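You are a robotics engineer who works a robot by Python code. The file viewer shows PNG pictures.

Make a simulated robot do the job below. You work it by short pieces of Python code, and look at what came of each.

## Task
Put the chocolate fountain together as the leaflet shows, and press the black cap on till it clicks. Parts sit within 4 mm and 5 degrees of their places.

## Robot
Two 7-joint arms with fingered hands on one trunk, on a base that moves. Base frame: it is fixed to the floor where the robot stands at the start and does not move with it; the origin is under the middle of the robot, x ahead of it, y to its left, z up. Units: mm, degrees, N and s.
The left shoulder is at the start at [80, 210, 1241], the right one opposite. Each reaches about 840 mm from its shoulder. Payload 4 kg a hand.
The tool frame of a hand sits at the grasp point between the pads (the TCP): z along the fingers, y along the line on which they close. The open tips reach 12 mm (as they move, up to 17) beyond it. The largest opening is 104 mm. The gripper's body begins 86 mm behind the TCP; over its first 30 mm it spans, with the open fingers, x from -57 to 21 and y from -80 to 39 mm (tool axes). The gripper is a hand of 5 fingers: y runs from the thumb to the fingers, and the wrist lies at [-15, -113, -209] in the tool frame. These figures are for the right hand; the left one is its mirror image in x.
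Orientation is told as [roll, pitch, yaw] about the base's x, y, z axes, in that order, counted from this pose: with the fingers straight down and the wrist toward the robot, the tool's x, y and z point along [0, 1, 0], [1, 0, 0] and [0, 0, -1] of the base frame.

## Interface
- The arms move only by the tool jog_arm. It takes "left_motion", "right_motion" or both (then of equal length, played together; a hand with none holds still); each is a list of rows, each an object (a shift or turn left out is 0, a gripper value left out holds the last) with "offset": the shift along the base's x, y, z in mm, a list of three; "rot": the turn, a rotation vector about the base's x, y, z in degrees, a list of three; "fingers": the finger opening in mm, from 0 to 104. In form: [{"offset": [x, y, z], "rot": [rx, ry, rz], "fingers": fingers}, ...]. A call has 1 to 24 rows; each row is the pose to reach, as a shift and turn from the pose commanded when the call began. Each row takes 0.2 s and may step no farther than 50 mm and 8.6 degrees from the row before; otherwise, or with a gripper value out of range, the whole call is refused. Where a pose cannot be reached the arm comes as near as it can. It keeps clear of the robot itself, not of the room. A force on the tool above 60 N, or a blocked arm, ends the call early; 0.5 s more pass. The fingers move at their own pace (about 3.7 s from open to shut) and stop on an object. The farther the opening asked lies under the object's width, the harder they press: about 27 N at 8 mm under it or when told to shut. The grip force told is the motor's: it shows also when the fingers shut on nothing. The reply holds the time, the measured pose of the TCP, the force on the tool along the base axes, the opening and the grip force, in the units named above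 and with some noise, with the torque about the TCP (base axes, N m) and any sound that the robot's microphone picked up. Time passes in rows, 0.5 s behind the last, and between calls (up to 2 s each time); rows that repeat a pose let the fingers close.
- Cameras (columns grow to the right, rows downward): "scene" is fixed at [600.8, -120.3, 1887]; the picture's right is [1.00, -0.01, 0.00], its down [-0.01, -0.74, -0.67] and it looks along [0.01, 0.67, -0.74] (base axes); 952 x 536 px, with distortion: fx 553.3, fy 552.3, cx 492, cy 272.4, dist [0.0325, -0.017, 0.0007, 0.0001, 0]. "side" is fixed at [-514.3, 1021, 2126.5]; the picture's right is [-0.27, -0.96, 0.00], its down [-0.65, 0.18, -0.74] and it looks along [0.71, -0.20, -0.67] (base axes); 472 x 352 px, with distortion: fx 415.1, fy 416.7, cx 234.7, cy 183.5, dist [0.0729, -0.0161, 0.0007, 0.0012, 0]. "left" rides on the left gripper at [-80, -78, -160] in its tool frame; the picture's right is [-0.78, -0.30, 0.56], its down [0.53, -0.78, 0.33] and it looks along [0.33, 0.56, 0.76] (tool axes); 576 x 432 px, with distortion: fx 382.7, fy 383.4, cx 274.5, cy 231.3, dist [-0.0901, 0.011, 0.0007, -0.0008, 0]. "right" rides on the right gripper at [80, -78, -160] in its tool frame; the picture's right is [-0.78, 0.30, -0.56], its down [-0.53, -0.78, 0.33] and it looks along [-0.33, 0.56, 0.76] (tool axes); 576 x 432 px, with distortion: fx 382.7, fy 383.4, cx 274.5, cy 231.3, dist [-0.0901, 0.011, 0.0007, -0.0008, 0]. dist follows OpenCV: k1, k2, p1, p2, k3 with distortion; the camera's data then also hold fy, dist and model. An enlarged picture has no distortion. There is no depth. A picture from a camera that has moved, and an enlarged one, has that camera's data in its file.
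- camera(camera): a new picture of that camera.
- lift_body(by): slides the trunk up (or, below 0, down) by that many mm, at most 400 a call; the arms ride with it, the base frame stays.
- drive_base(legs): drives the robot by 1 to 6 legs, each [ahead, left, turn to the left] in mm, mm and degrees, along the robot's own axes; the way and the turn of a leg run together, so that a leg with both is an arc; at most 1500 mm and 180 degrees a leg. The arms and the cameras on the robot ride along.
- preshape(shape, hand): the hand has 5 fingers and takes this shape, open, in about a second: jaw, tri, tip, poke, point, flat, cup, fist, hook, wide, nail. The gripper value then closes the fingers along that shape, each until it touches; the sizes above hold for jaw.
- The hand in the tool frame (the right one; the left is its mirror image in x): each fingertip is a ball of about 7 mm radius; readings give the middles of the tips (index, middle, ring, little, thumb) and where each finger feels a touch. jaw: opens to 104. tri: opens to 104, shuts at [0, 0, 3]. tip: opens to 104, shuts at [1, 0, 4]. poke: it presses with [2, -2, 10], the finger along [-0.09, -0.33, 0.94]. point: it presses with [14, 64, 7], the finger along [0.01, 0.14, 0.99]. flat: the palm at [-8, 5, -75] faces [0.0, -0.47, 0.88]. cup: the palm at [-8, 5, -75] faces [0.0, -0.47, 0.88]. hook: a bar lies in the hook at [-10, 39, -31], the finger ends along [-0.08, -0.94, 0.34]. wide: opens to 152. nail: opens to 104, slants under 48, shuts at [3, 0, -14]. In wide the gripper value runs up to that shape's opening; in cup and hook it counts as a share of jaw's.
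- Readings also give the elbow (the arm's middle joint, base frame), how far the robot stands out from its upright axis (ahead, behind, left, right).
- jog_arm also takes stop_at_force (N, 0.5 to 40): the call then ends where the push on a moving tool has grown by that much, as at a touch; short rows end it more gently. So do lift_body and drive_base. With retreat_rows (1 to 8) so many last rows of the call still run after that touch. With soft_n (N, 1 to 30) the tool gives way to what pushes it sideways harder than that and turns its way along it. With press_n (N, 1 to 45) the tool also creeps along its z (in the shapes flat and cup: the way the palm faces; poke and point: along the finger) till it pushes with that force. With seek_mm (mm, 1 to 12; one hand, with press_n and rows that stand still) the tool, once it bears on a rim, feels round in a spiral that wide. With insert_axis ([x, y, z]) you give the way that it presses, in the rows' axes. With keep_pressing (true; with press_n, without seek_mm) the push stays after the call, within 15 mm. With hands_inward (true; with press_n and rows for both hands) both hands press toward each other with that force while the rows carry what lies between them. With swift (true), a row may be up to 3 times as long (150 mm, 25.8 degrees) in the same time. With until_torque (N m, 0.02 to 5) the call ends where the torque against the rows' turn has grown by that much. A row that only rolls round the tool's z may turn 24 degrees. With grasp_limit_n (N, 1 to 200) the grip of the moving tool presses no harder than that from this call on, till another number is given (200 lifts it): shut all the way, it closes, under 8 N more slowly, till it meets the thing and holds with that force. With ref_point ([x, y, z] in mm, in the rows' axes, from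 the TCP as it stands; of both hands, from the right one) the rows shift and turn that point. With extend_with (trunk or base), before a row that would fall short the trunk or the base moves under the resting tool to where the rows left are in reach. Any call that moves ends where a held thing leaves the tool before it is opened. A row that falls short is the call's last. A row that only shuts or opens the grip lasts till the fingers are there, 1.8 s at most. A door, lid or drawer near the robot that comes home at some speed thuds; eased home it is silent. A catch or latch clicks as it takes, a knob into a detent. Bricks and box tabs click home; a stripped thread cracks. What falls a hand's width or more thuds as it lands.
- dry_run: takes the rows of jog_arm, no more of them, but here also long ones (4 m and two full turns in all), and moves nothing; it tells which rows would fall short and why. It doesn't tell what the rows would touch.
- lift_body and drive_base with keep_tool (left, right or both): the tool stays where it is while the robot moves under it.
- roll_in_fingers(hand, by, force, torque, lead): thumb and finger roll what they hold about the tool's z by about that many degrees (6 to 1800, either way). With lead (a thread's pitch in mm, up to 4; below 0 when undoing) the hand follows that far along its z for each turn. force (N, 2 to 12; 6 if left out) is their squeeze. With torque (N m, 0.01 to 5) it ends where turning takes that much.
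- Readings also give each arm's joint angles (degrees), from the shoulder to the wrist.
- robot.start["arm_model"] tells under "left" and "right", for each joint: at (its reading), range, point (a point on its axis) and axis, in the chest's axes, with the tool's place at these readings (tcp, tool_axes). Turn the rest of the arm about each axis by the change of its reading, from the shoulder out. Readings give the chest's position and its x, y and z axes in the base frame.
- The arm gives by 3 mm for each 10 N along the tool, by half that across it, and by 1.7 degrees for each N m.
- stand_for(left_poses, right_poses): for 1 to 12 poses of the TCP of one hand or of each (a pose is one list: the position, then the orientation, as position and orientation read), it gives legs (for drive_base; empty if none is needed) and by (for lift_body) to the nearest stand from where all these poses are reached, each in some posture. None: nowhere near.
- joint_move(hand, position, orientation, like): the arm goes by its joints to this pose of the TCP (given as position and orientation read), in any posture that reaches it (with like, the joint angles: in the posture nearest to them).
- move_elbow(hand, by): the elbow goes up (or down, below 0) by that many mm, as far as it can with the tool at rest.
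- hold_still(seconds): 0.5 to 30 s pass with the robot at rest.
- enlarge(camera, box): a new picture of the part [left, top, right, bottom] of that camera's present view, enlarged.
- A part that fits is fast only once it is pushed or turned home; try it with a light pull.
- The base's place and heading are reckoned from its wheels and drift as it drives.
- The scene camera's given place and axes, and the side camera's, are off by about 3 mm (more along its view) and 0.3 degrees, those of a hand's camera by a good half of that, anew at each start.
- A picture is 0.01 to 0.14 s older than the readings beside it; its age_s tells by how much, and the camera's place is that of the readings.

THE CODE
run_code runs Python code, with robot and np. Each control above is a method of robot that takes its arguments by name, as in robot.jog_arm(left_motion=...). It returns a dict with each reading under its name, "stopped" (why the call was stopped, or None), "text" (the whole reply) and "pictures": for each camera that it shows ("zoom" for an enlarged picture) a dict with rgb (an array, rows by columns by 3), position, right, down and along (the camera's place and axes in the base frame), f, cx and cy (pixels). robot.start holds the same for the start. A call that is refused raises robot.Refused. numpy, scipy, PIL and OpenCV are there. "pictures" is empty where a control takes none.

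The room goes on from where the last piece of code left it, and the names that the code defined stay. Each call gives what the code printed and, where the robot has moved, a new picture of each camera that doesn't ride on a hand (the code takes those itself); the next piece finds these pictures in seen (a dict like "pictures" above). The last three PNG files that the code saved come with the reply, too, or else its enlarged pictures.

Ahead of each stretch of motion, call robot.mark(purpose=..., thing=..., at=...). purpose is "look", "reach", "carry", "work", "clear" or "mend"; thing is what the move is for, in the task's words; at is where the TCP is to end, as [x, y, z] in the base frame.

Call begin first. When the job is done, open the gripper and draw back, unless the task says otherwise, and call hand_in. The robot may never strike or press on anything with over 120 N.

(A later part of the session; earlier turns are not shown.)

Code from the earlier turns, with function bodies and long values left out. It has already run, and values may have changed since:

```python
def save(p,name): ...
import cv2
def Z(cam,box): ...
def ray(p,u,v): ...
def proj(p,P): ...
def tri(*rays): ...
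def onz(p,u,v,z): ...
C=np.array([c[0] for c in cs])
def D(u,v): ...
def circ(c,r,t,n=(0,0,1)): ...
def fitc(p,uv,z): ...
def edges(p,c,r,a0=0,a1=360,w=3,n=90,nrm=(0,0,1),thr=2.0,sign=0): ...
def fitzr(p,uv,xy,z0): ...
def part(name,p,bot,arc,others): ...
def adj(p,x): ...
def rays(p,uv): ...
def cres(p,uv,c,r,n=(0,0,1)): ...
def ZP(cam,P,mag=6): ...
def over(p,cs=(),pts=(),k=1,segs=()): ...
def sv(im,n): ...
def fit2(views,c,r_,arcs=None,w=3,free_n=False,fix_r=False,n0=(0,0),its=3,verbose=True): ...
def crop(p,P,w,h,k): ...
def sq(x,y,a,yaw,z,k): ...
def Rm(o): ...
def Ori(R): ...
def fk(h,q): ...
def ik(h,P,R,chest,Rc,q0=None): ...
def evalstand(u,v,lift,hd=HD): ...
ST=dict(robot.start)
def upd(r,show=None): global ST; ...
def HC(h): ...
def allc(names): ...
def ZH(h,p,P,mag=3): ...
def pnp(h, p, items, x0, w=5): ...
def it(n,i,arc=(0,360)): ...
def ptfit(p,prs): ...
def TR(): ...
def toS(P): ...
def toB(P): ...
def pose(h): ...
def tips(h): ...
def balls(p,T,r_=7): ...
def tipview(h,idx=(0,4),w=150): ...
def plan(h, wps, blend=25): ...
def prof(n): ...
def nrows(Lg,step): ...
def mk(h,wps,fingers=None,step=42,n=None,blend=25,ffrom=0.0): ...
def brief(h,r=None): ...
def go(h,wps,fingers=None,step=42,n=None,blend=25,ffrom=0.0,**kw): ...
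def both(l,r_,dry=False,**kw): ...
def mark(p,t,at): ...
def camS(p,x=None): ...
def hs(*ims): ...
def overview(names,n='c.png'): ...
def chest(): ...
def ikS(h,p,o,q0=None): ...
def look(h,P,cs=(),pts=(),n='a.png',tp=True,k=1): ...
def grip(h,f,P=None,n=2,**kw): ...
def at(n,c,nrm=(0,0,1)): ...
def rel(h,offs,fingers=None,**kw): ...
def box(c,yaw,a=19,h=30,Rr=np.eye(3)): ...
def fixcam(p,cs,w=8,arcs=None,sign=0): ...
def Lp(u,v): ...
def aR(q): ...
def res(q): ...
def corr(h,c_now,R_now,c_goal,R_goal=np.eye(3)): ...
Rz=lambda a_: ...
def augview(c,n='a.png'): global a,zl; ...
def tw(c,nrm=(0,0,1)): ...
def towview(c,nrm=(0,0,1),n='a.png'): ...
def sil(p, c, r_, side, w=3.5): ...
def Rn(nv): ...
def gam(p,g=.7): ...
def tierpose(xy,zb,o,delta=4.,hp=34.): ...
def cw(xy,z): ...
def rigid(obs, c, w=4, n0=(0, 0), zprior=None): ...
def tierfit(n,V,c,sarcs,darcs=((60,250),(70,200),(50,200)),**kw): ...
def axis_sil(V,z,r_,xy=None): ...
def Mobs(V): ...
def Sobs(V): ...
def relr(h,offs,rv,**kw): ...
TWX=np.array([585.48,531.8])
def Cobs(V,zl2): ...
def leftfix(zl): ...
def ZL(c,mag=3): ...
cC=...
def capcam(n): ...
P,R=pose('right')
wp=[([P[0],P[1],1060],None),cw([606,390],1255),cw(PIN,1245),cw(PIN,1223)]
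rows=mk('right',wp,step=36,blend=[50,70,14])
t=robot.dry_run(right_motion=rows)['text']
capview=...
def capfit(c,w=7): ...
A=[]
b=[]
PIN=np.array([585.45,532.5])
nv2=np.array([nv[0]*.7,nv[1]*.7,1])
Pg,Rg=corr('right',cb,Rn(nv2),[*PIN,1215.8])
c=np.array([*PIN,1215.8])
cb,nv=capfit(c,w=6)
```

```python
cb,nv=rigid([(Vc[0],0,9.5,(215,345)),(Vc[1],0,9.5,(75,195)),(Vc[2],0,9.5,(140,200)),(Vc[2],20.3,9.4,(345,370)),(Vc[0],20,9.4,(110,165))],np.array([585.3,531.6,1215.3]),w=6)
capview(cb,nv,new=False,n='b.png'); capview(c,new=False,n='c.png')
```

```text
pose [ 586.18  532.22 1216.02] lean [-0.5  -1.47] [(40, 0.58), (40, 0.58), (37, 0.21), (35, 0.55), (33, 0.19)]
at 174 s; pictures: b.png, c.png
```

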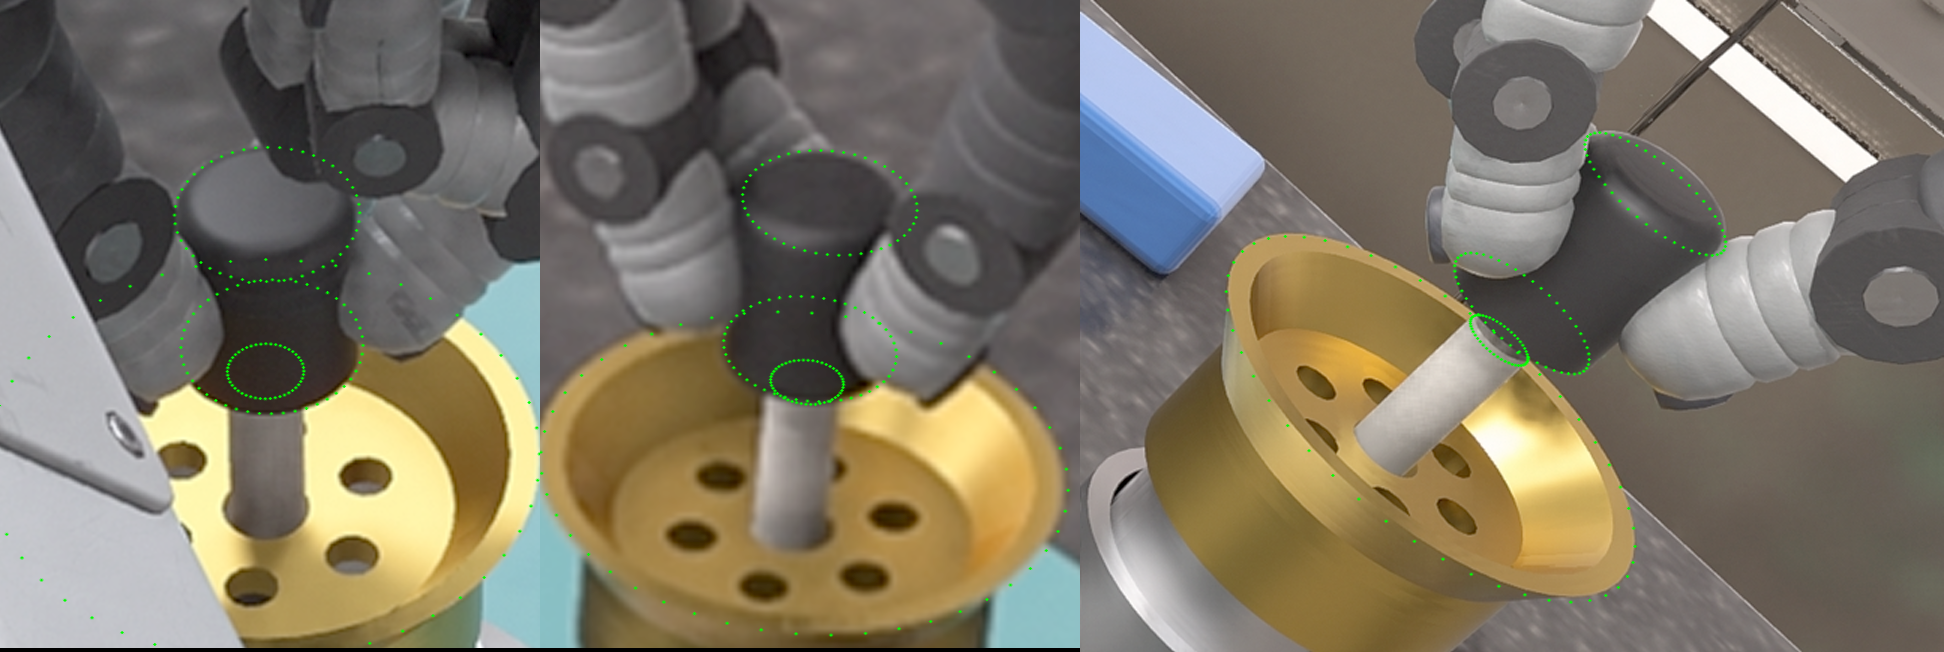

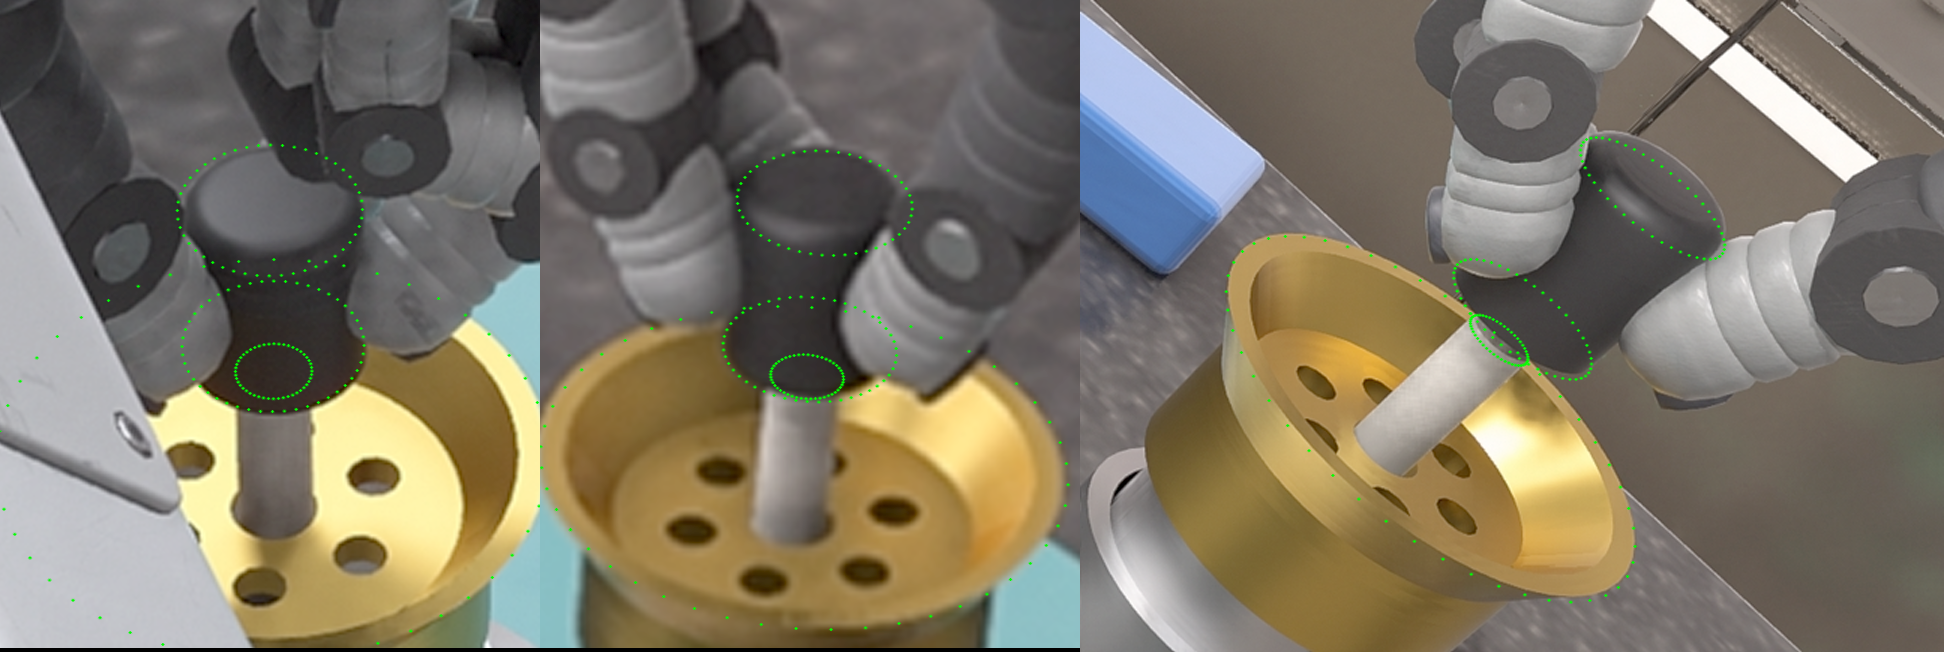

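```python
z0=pose('right')[0][2]; d=np.array([-.1,.1])
r=rel('right',[[*d,-z] for z in (1.5,3,4.5,6.5,9,11.5,14,16,18,20,22,24)],stop_at_force=4)
c=np.array([*PIN,1215.9+pose('right')[0][2]-z0]); print(c); capview(c)
```

```text
right S [ 587.   535.2 1217.8] [ 0.1 -1.3 30. ] F [-0.2, 0.9, 0.8] T [0.01, -0.01, 0.04] gap 9.2 grip 15.8 time: 176.0 | right_touch: [[5.1, 7.2, 3.5], [-7.5, 6.0, 3.3], -, -, [-0.6, -10.1, 2.4]] | right joints allow a turn about the tool's z of: [90.0, -190.0] | stopped in row 10 (right hand): the force on the tool changed by as much as was asked; the commanded pose now lies on the row's line, as far along as the tool got
[ 585.45  532.5  1202.  ]
at 176 s; pictures: scene, side, a.png
```

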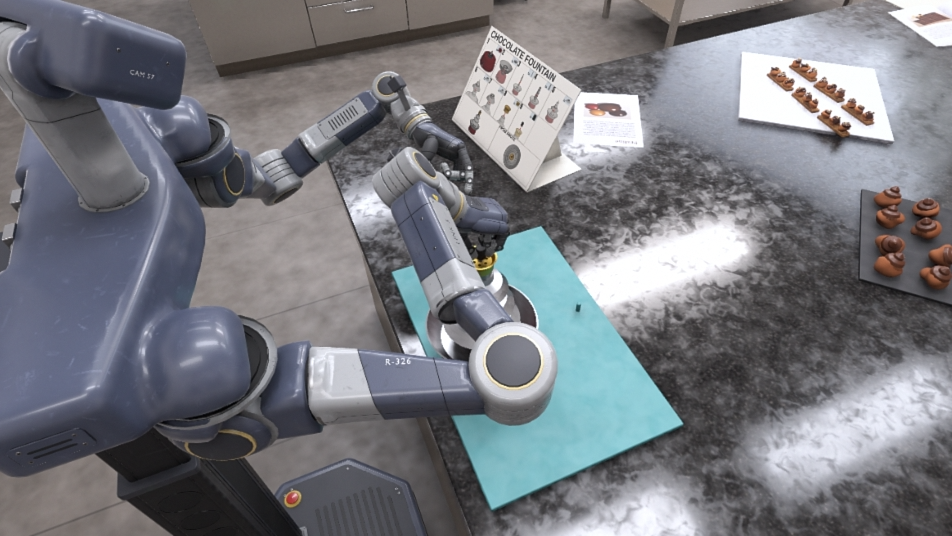

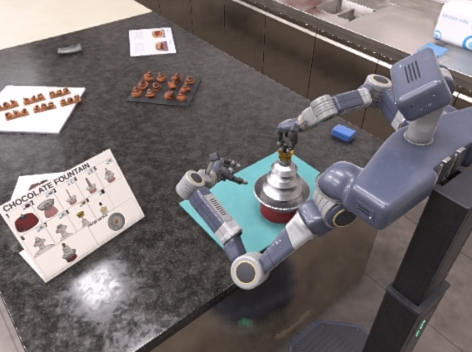

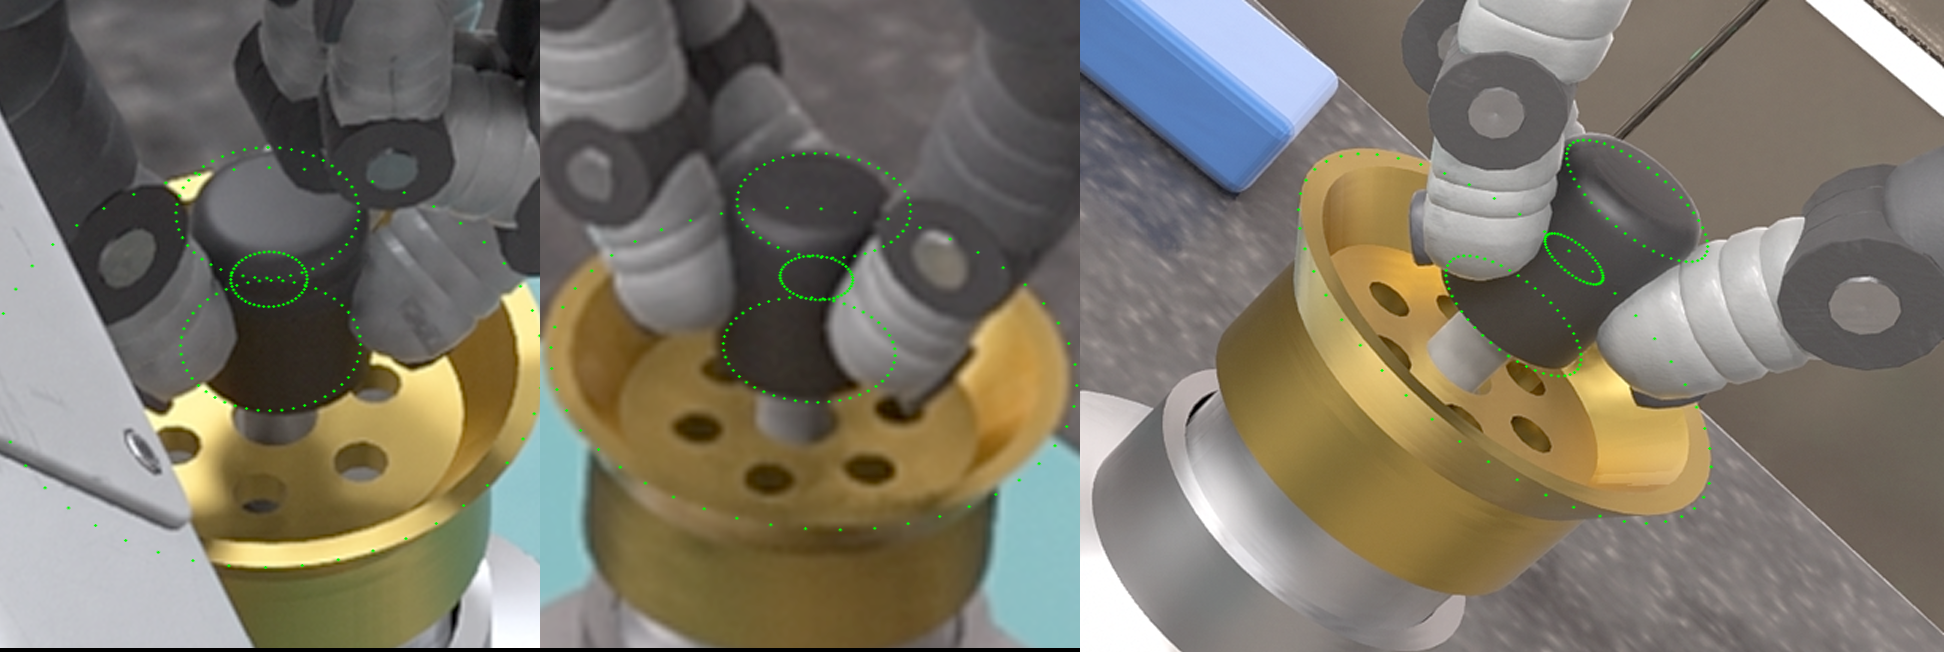

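```python
mark('work','black cap: press it on till it clicks',[*PIN,1214])
r=rel('right',[[-.3,0,-z] for z in (1,2,3,4,5,6,7,8)],fingers=0,grasp_limit_n=24,stop_at_force=22); print(r['text'].split('right_position')[1])
capview(c)
```

```text
right S [ 585.7  536.4 1213.2] [ 0.2 -1.4 30.2] F [-2.6, 0.8, 9.6] T [-0.02, -0.03, 0.21] gap 7.2 grip 23.8 time: 178.1 | right_touch: [[3.0, -0.8, -1.7], [-11.2, 10.0, 4.9], -, -, [-3.0, -6.0, 2.9]] | right joints allow a turn about the tool's z of: [100.0, -190.0] | heard: snap
: [580.5, 526.4, 1217.5]
right_orientation: [0.2, -1.4, 29.8]
right_wrist_force: [-2.6, 0.8, 9.6]
right_torque: [-0.02, -0.03, 0.21]
right_finger_gap: 7.2
right_grip_force: 23.8
right_shape: tri
right_fingertips: [[6.3, -4.4, -0.8], [-11.2, 14.0, 5.0], [-25.8, -4.0, -65.5], [-37.1, -5.5, -69.9], [-2.0, -10.1, 2.3]]
right_touch: [[3.0, -0.8, -1.7], [-11.2, 10.0, 4.9], -, -, [-3.0, -6.0, 2.9]]
right_joint angles: [15.5, 92.5, -78.4, 104.9, 57.1, -93.7, 78.2]
right_elbow: [617.4, 186.5, 1375.6]
right joints allow a turn about the tool's z of: [100.0, -190.0]
trunk travel left (down, up): [-738.0, 102.0]
robot x, y, heading: [165.4, 331.2, 22.4]
stands out: [543.0, 270.0, 492.0, 370.0]
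chest position: [163.3, 332.8, 1364.4]
chest axes: [[0.9224, 0.3862, -0.0014], [-0.3862, 0.9224, -0.001], [0.0009, 0.0015, 1.0]]
heard: snap
at 178 s; pictures: scene, side, a.png
```

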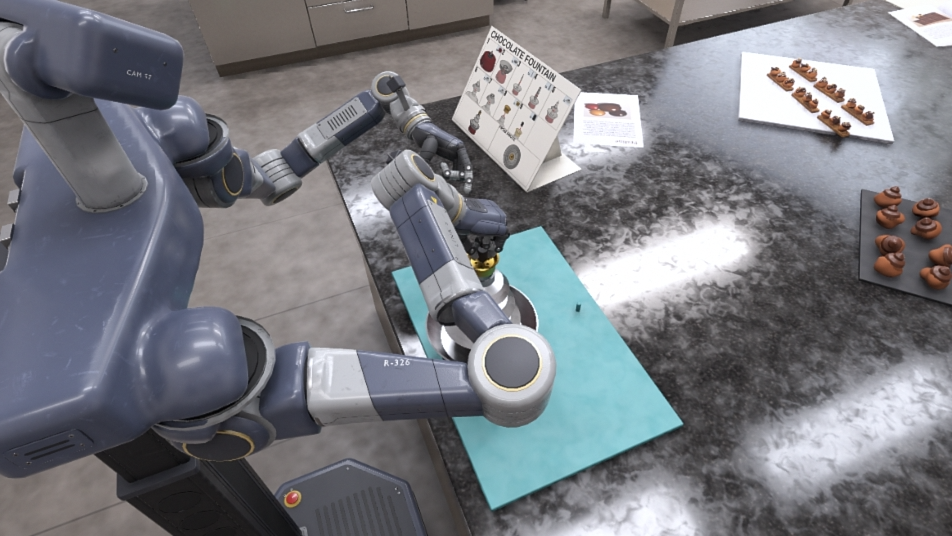

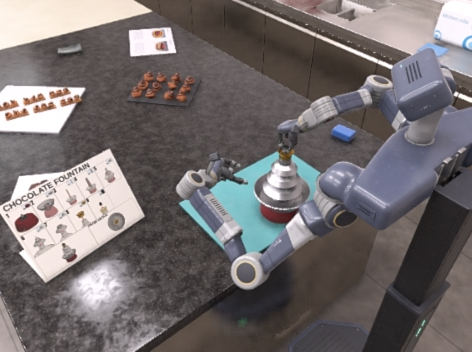

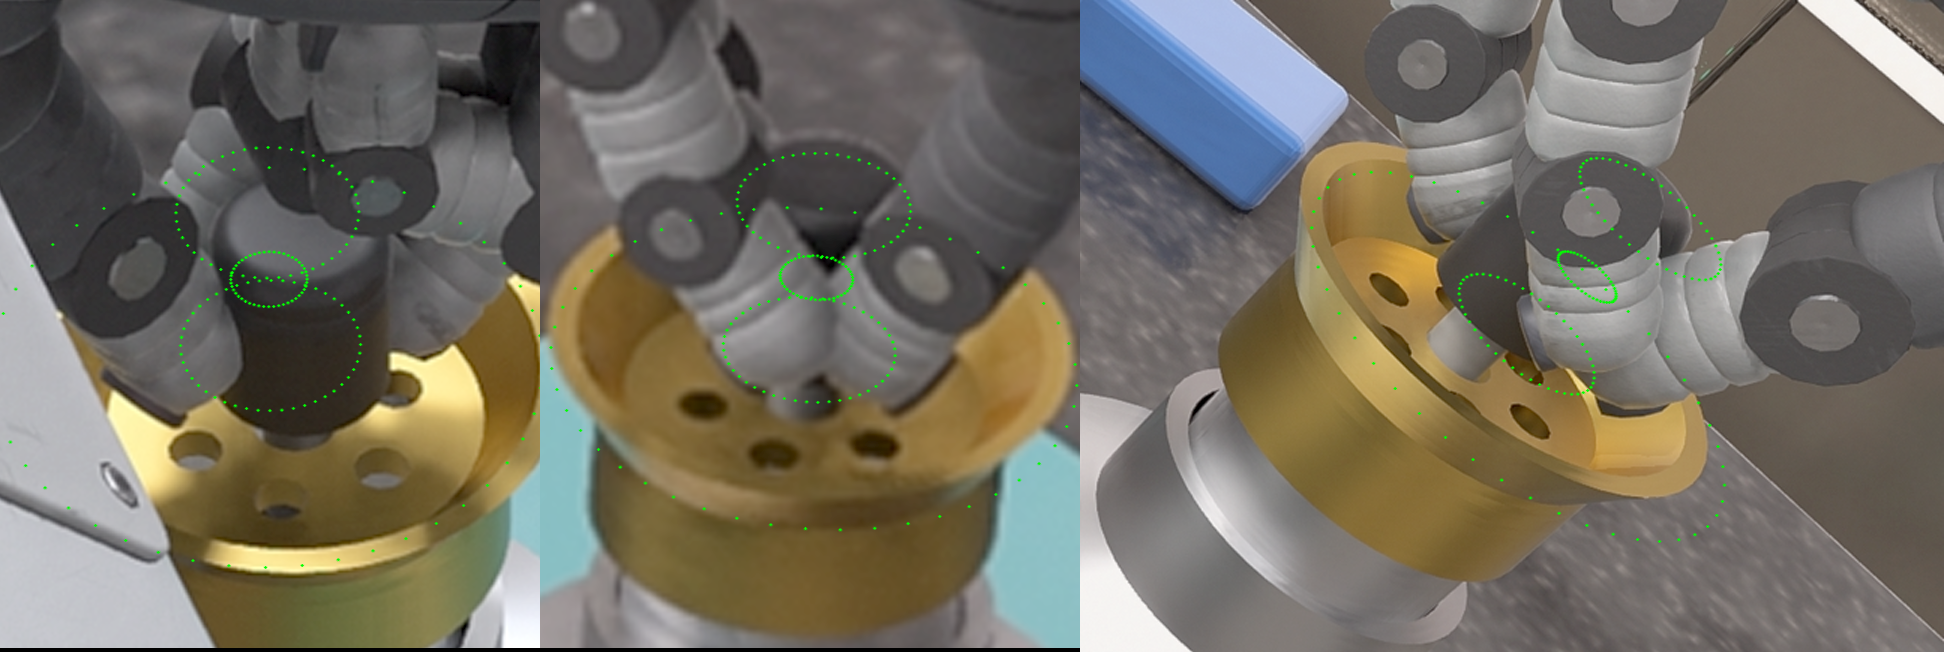

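```python
mark('clear','black cap',[*PIN,1222])
r=rel('right',[[0,0,1.5],[0,0,3],[0,0,4],[0,0,5],[0,0,6]],fingers=38)
print(ST['right_fingertips']); c=np.array([*PIN,1199.5]); capview(c)
```

```text
right S [ 587.3  535.4 1215.6] [ 0.2 -1.2 30. ] F [-1.1, 0.0, 0.0] T [-0.03, -0.01, 0.01] gap 39.3 grip 0.1 time: 179.7 | right joints allow a turn about the tool's z of: [90.0, -190.0]
[[8.4, 26.6, 4.1], [-9.4, 27.5, 4.6], [-25.2, -7.0, -56.0], [-35.9, -8.3, -62.2], [0.2, -28.0, 3.6]]
at 180 s; pictures: scene, side, a.png
```

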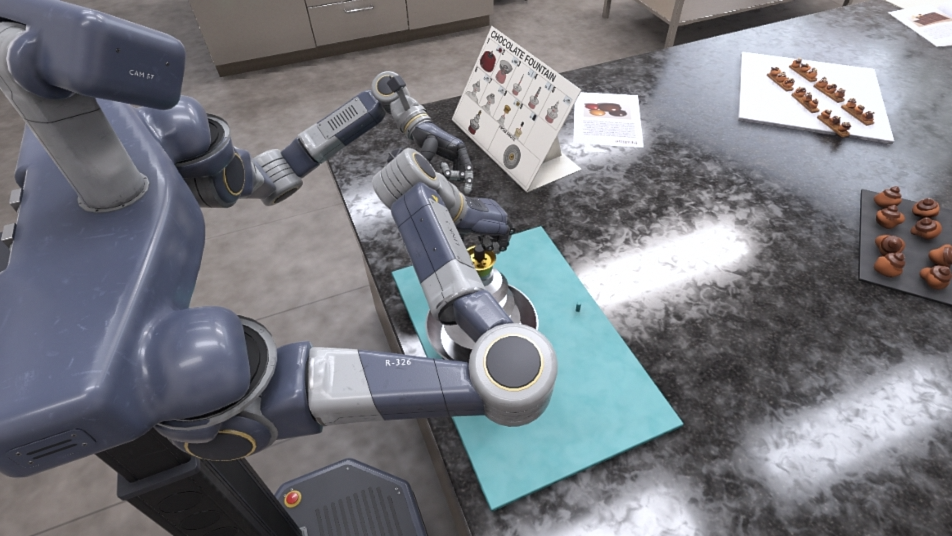

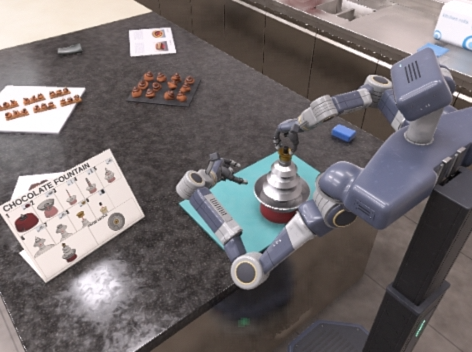

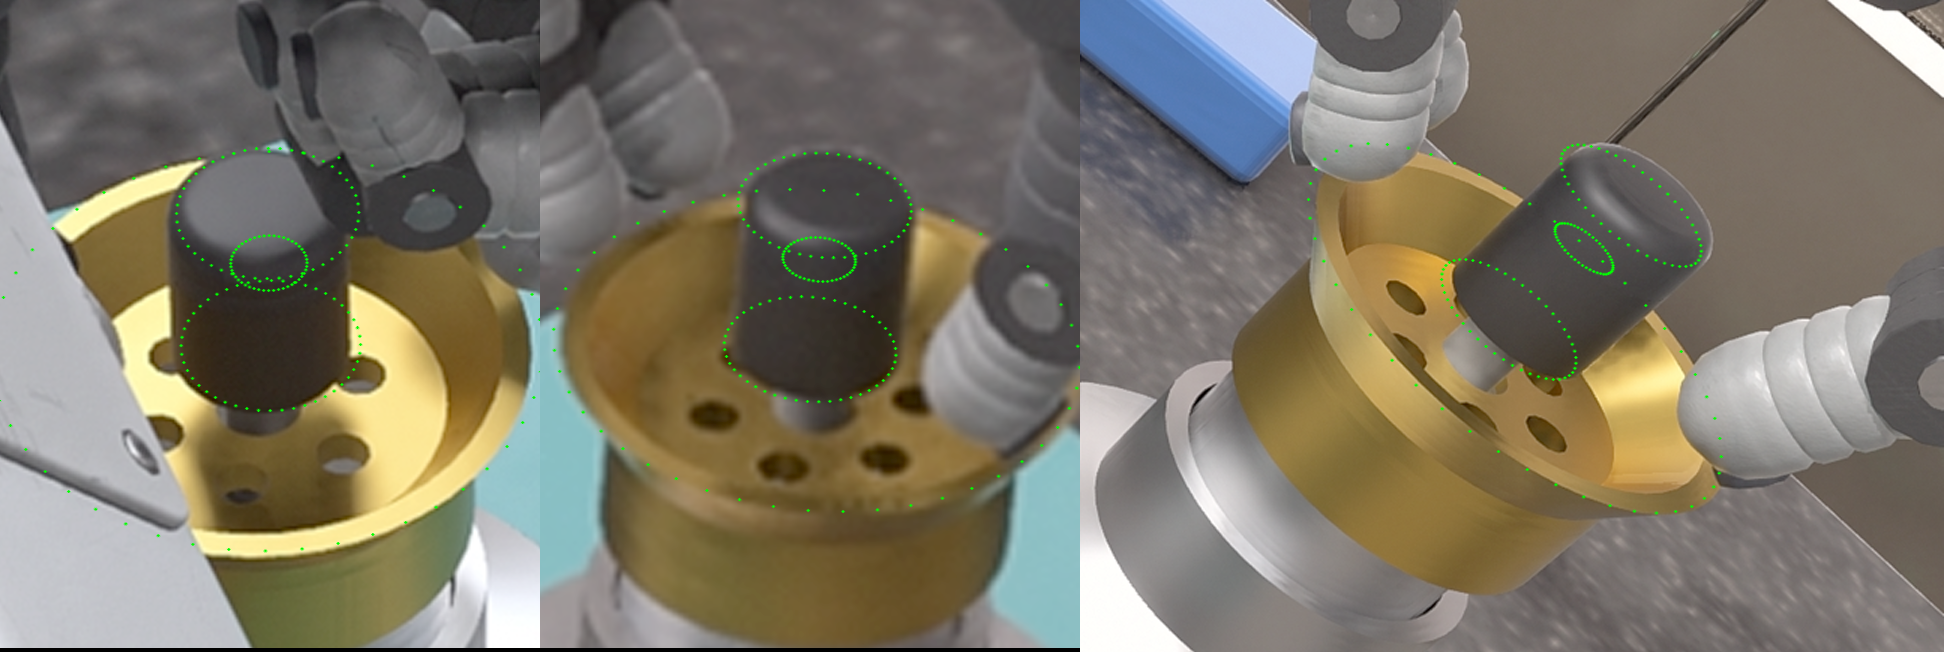

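```python
P,R=pose('right'); zr=camS(ZH('right',camS(HC('right')),P+R@[0,0,6],4))
sv(over(gam(zr,.6),k=1.5),'a.png')
# leaflet's finished picture
W,H=900,900
uu,vv=np.meshgrid(np.linspace(.16,.36,W),np.linspace(.685,.975,H))
PP=(C[0]*((1-uu)*(1-vv))[...,None]+C[1]*(uu*(1-vv))[...,None]+C[2]*(uu*vv)[...,None]+C[3]*((1-uu)*vv)[...,None]).reshape(-1,3)
ims=[]
for cam in('scene','side'):
    z=ZP(cam,PP.mean(0)); q=proj(z,PP).reshape(H,W,2).astype(np.float32); ims.append(cv2.remap(z['rgb'],q[...,0],q[...,1],cv2.INTER_CUBIC))
sv(hs(*ims),'b.png')
```

```text
at 180 s; pictures: a.png, b.png
```

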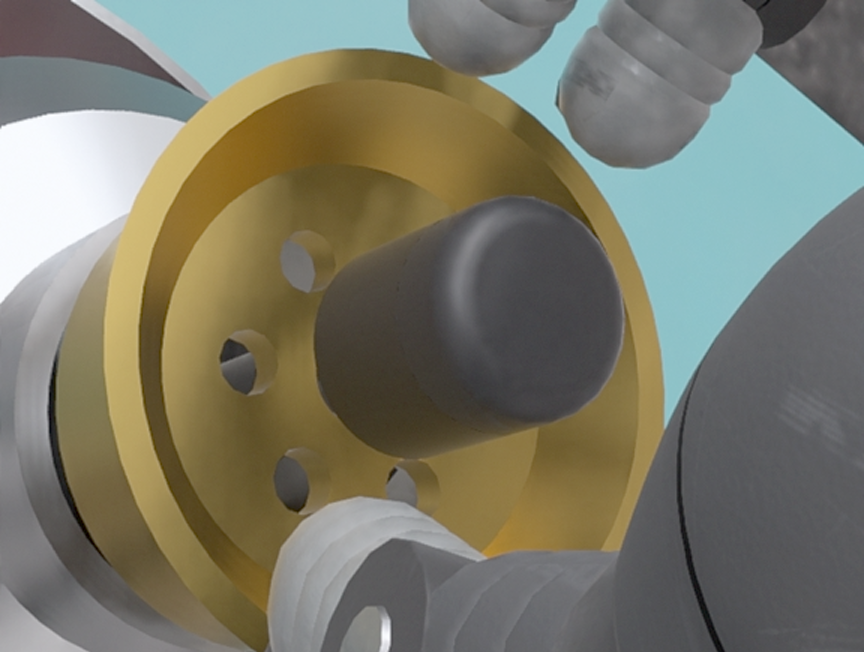

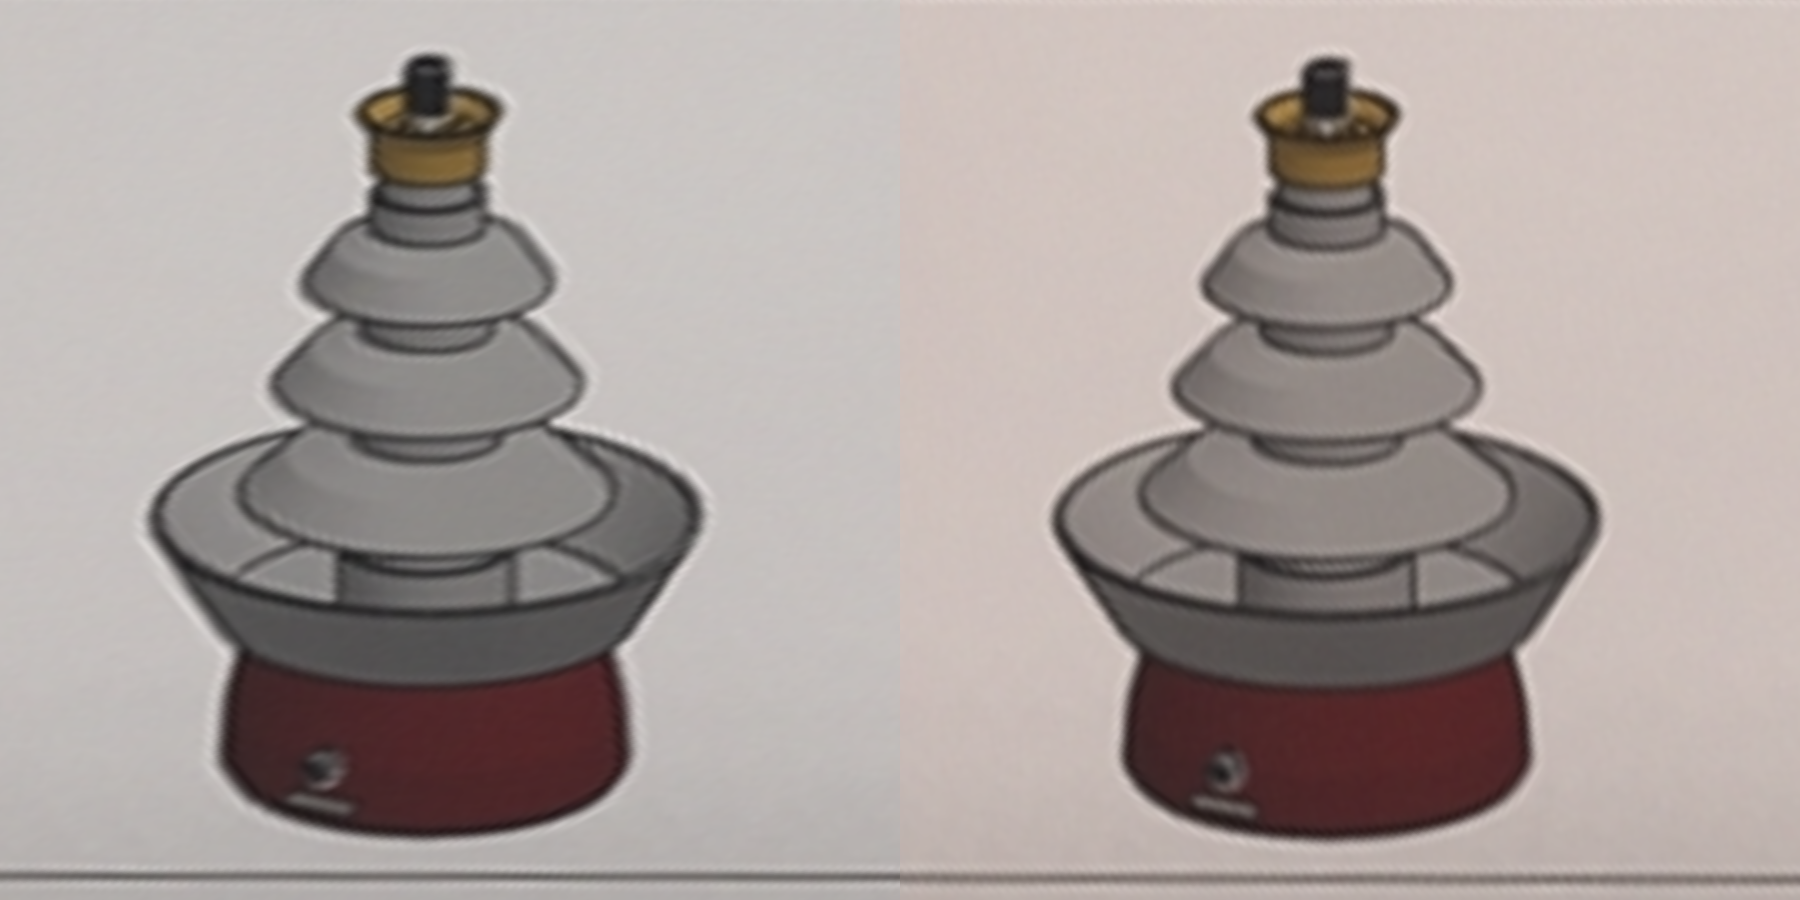

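```python
r=upd(robot.hold_still(seconds=1.0)); brief('right',r)
capview(c,n='b.png'); P,R=pose('right'); zr=camS(ZH('right',camS(HC('right')),P+R@[0,0,6],4)); sv(over(gam(zr,.6),k=1.5),'a.png')
```

```text
right S [ 587.4  535.5 1215.5] [ 0.2 -1.2 30. ] F [-0.2, -0.2, 0.5] T [-0.01, 0.02, 0.01] gap 39.3 grip 0.0 time: 180.7 | left_mean force: [0.1, 0.17, 0.02] | right_mean force: [-0.04, 0.01, -0.23]
at 181 s; pictures: scene, side, b.png, a.png
```

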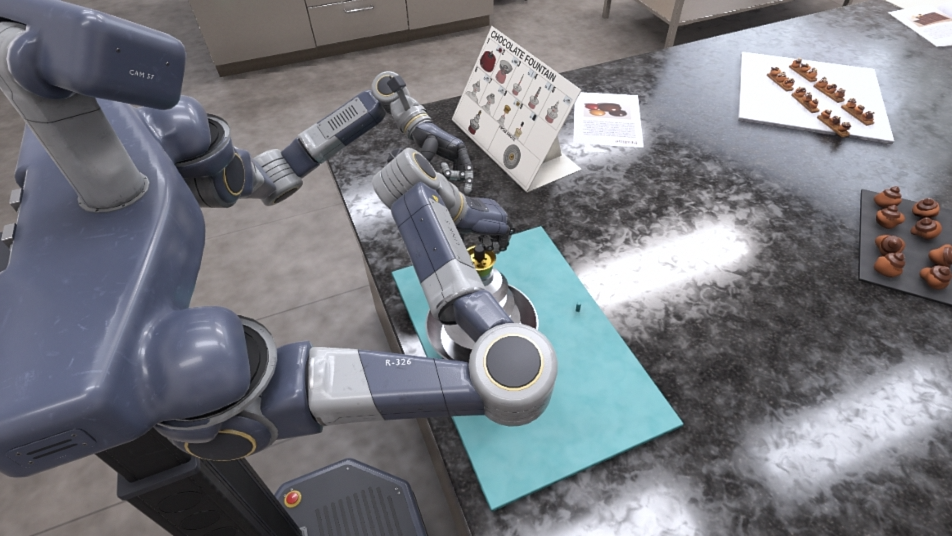

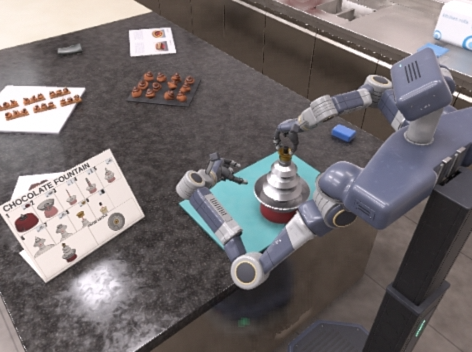

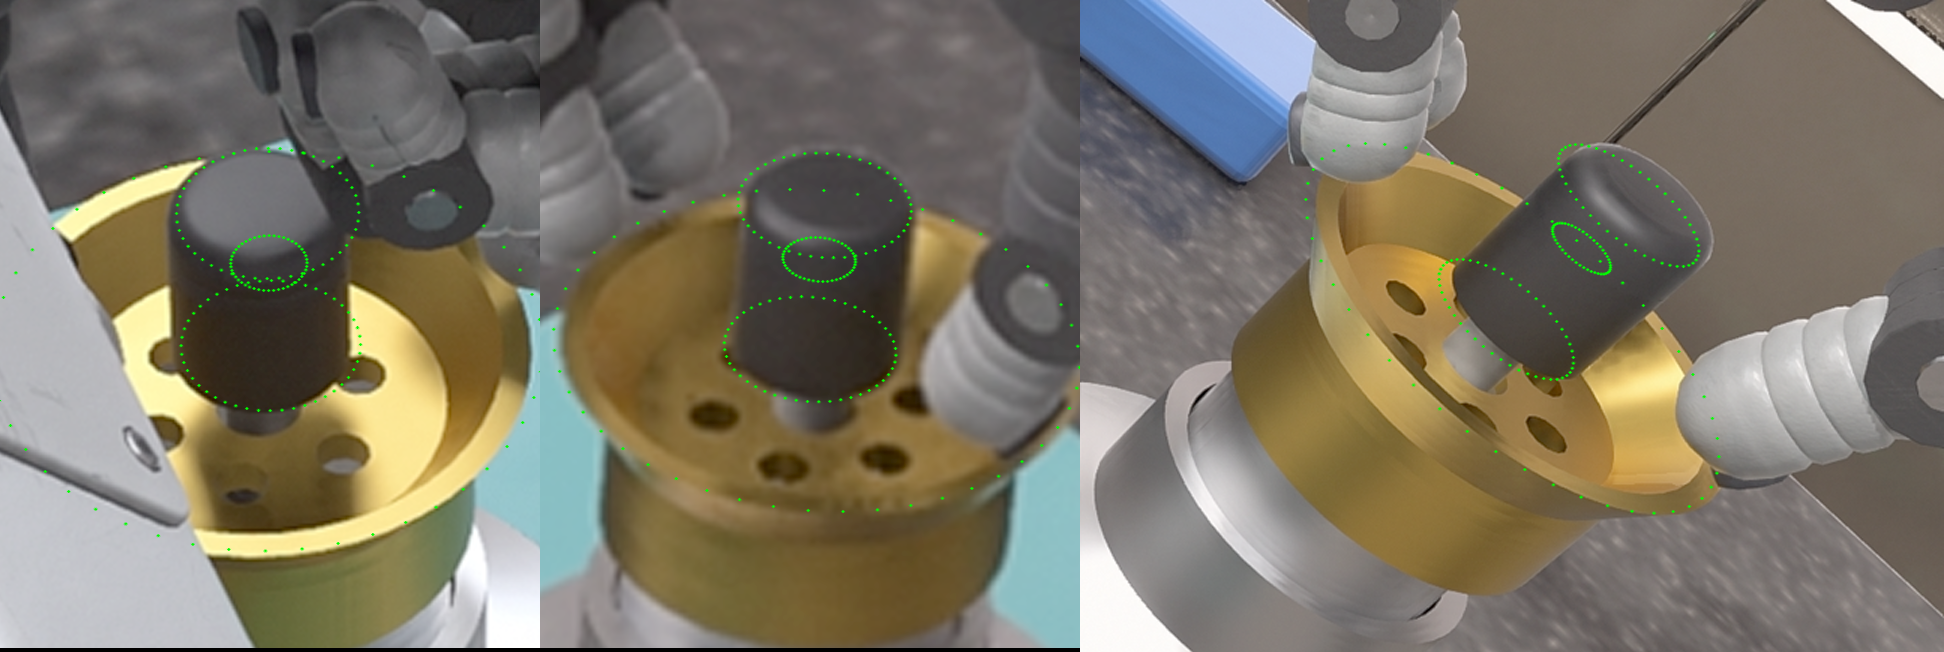

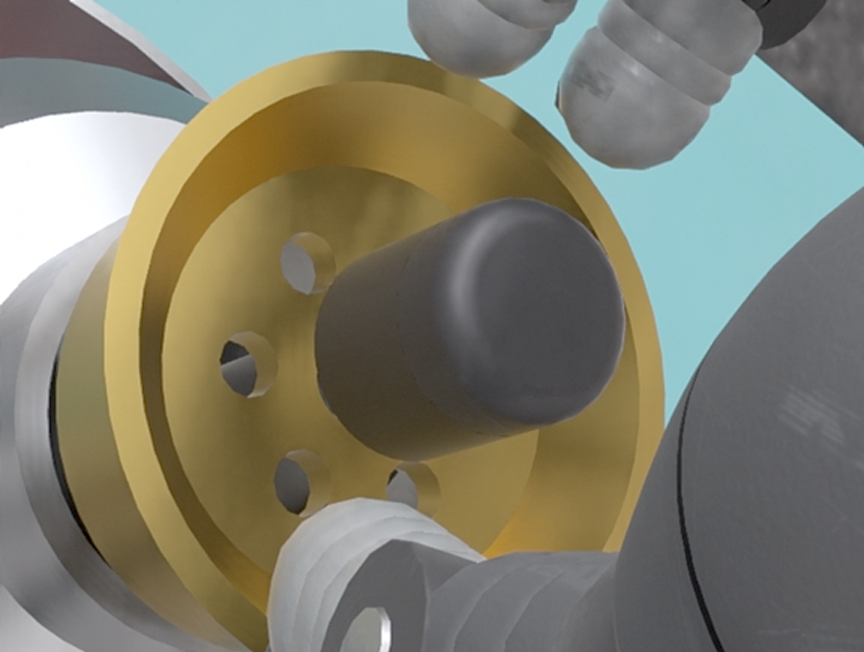

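```python
mark('work','black cap: light pull to check that it holds',[*PIN,1220])
zr0=zr; zs0=ZP('side',[*TWX,1012])
r=rel('right',[[-.4,-1.5,0]]*2,fingers=0,grasp_limit_n=8); print(ST['right_fingertips'])
if ST['right_grip_force']>4:
    r=rel('right',[[0,0,1.3],[0,0,2.7],[0,0,4],[0,0,4],[0,0,4],[0,0,4],[0,0,4]],stop_at_force=4)
capview(c+[0,0,4],n='b.png'); P,R=pose('right'); zr=camS(ZH('right',camS(HC('right')),P+R@[0,0,6],4)); sv(hs(over(gam(zr0,.6),k=1.5),over(gam(zr,.6),k=1.5)),'a.png')
```

```text
right S [ 586.7  532.9 1215.1] [ 0.2 -1.2 30. ] F [-0.4, -0.2, 0.5] T [-0.02, -0.01, 0.03] gap 20.7 grip 0.1 time: 181.5 | right joints allow a turn about the tool's z of: [90.0, -190.0]
[[9.0, 14.7, 4.4], [-8.9, 15.7, 4.3], [-25.2, -7.0, -56.0], [-35.9, -8.3, -62.2], [0.6, -20.0, 3.0]]
at 182 s; pictures: scene, side, b.png, a.png
```

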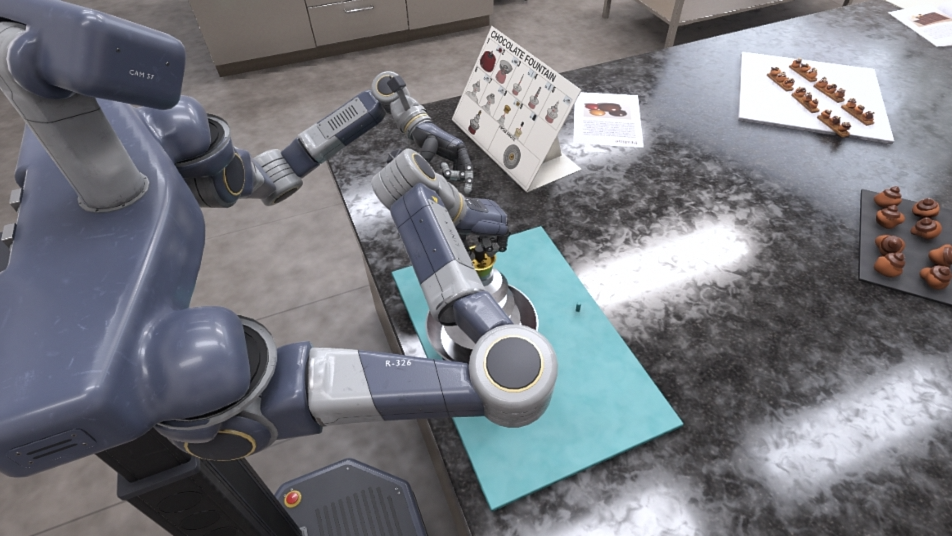

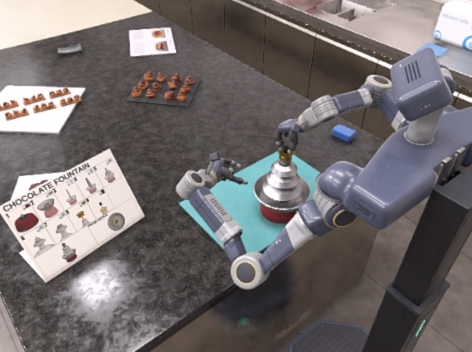

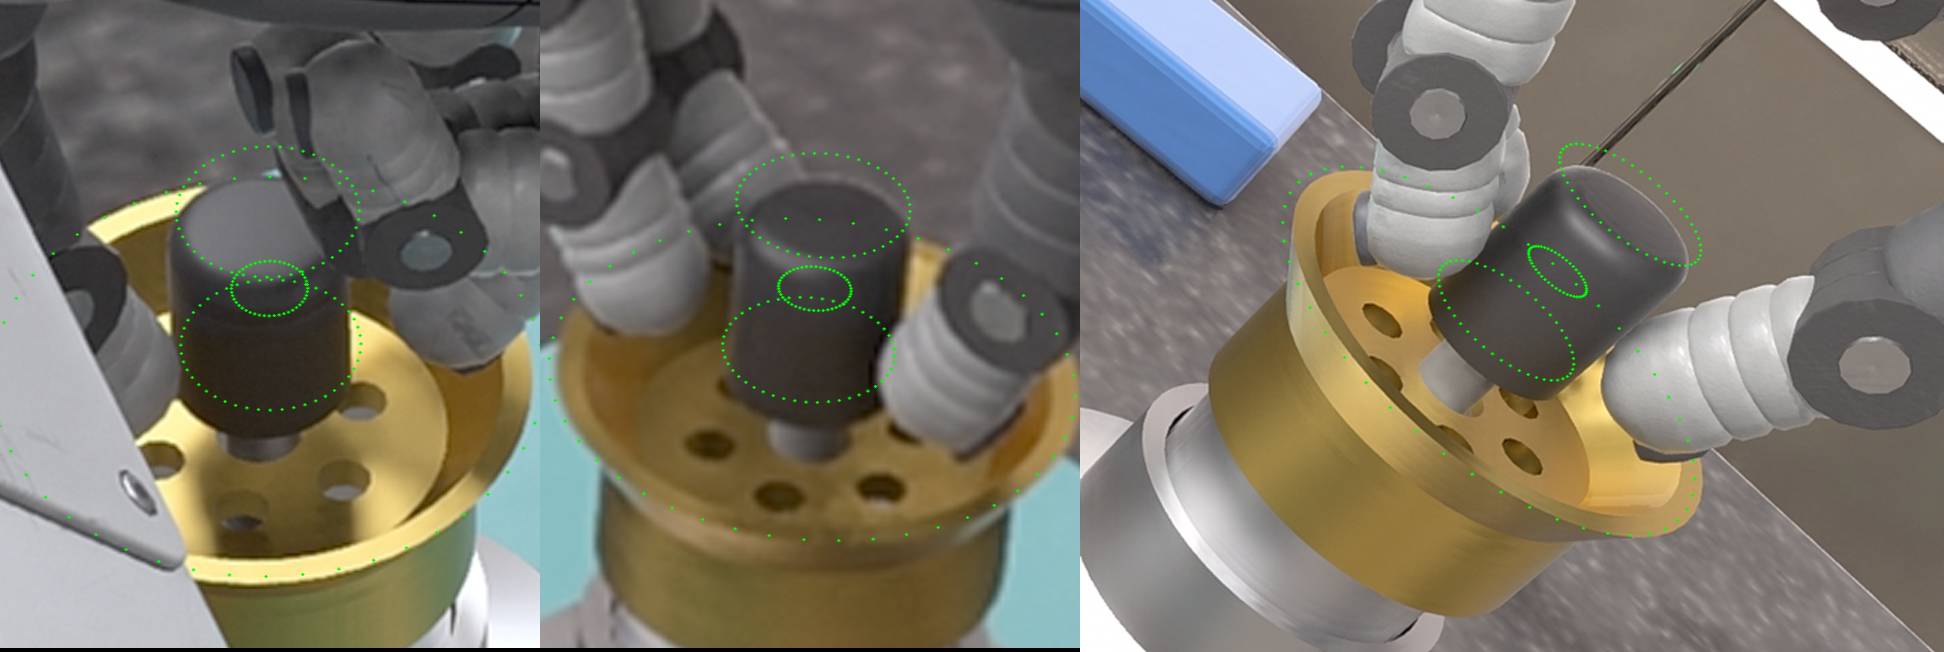

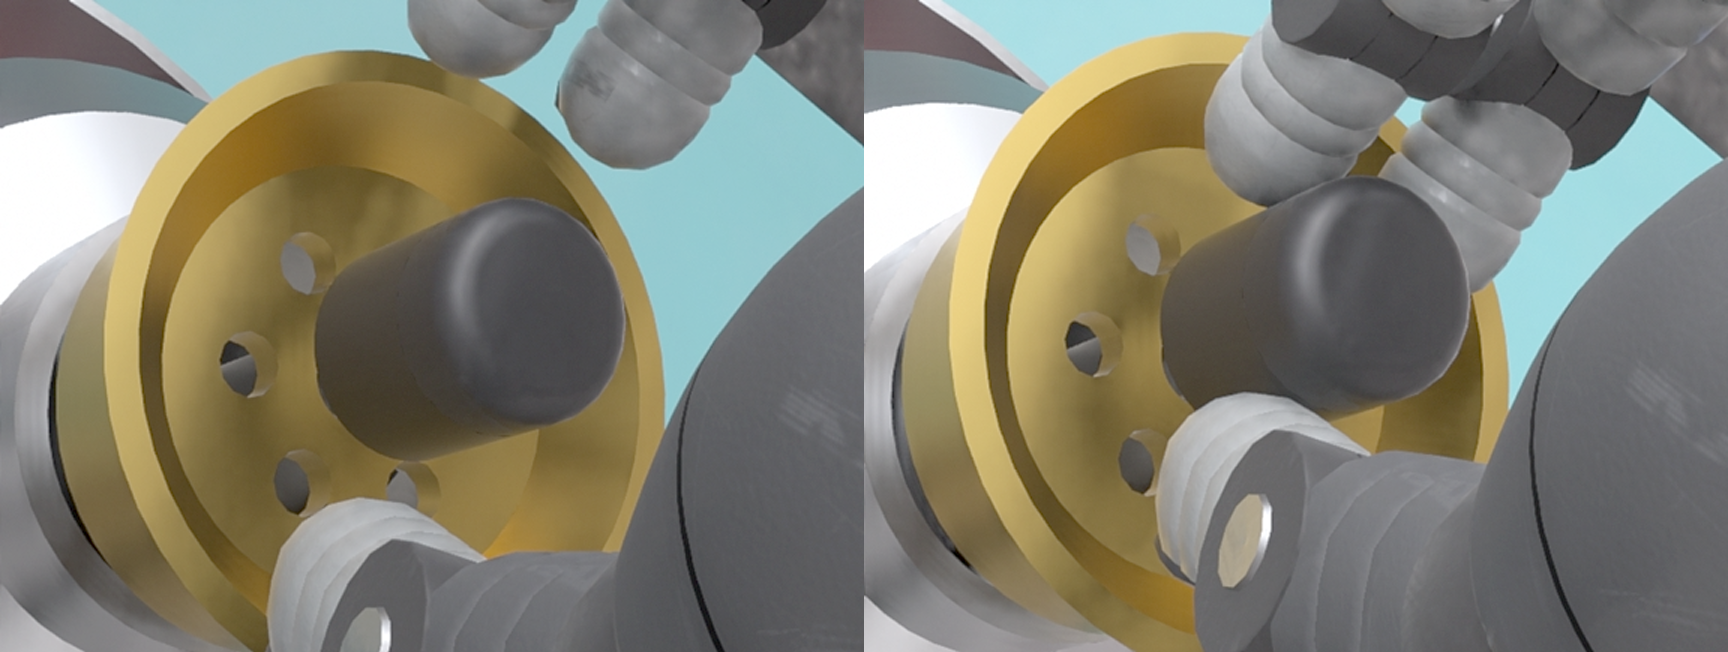

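```python
r=rel('right',[[0,0,0],[0,0,1.3],[0,0,2.7],[0,0,4],[0,0,4],[0,0,4],[0,0,4],[0,0,4]],fingers=0,grasp_limit_n=8,stop_at_force=4); print(ST['right_fingertips'])
capview(c+[0,0,4],n='b.png'); P,R=pose('right'); zr=camS(ZH('right',camS(HC('right')),P+R@[0,0,6],4)); sv(hs(over(gam(zr0,.6),k=1.5),over(gam(zr,.6),k=1.5)),'a.png')
```

```text
right S [ 586.9  533.4 1218.9] [ 0.2 -1.2 30. ] F [-0.3, -0.1, -0.4] T [0.01, 0.0, 0.01] gap 10.3 grip 7.9 time: 183.8 | left_mean force: [0.07, 0.14, 0.11] | right_mean force: [-0.04, 0.12, -0.68] | right_touch: [[6.1, 5.6, 4.3], [-5.5, 6.9, 4.5], -, -, [-0.7, -10.1, 2.5]] | right joints allow a turn about the tool's z of: [90.0, -180.0]
[[9.2, 9.8, 3.7], [-7.9, 11.7, 4.4], [-25.9, -4.0, -65.6], [-37.2, -6.1, -70.8], [0.4, -16.2, 3.0]]
at 184 s; pictures: scene, side, b.png, a.png
```

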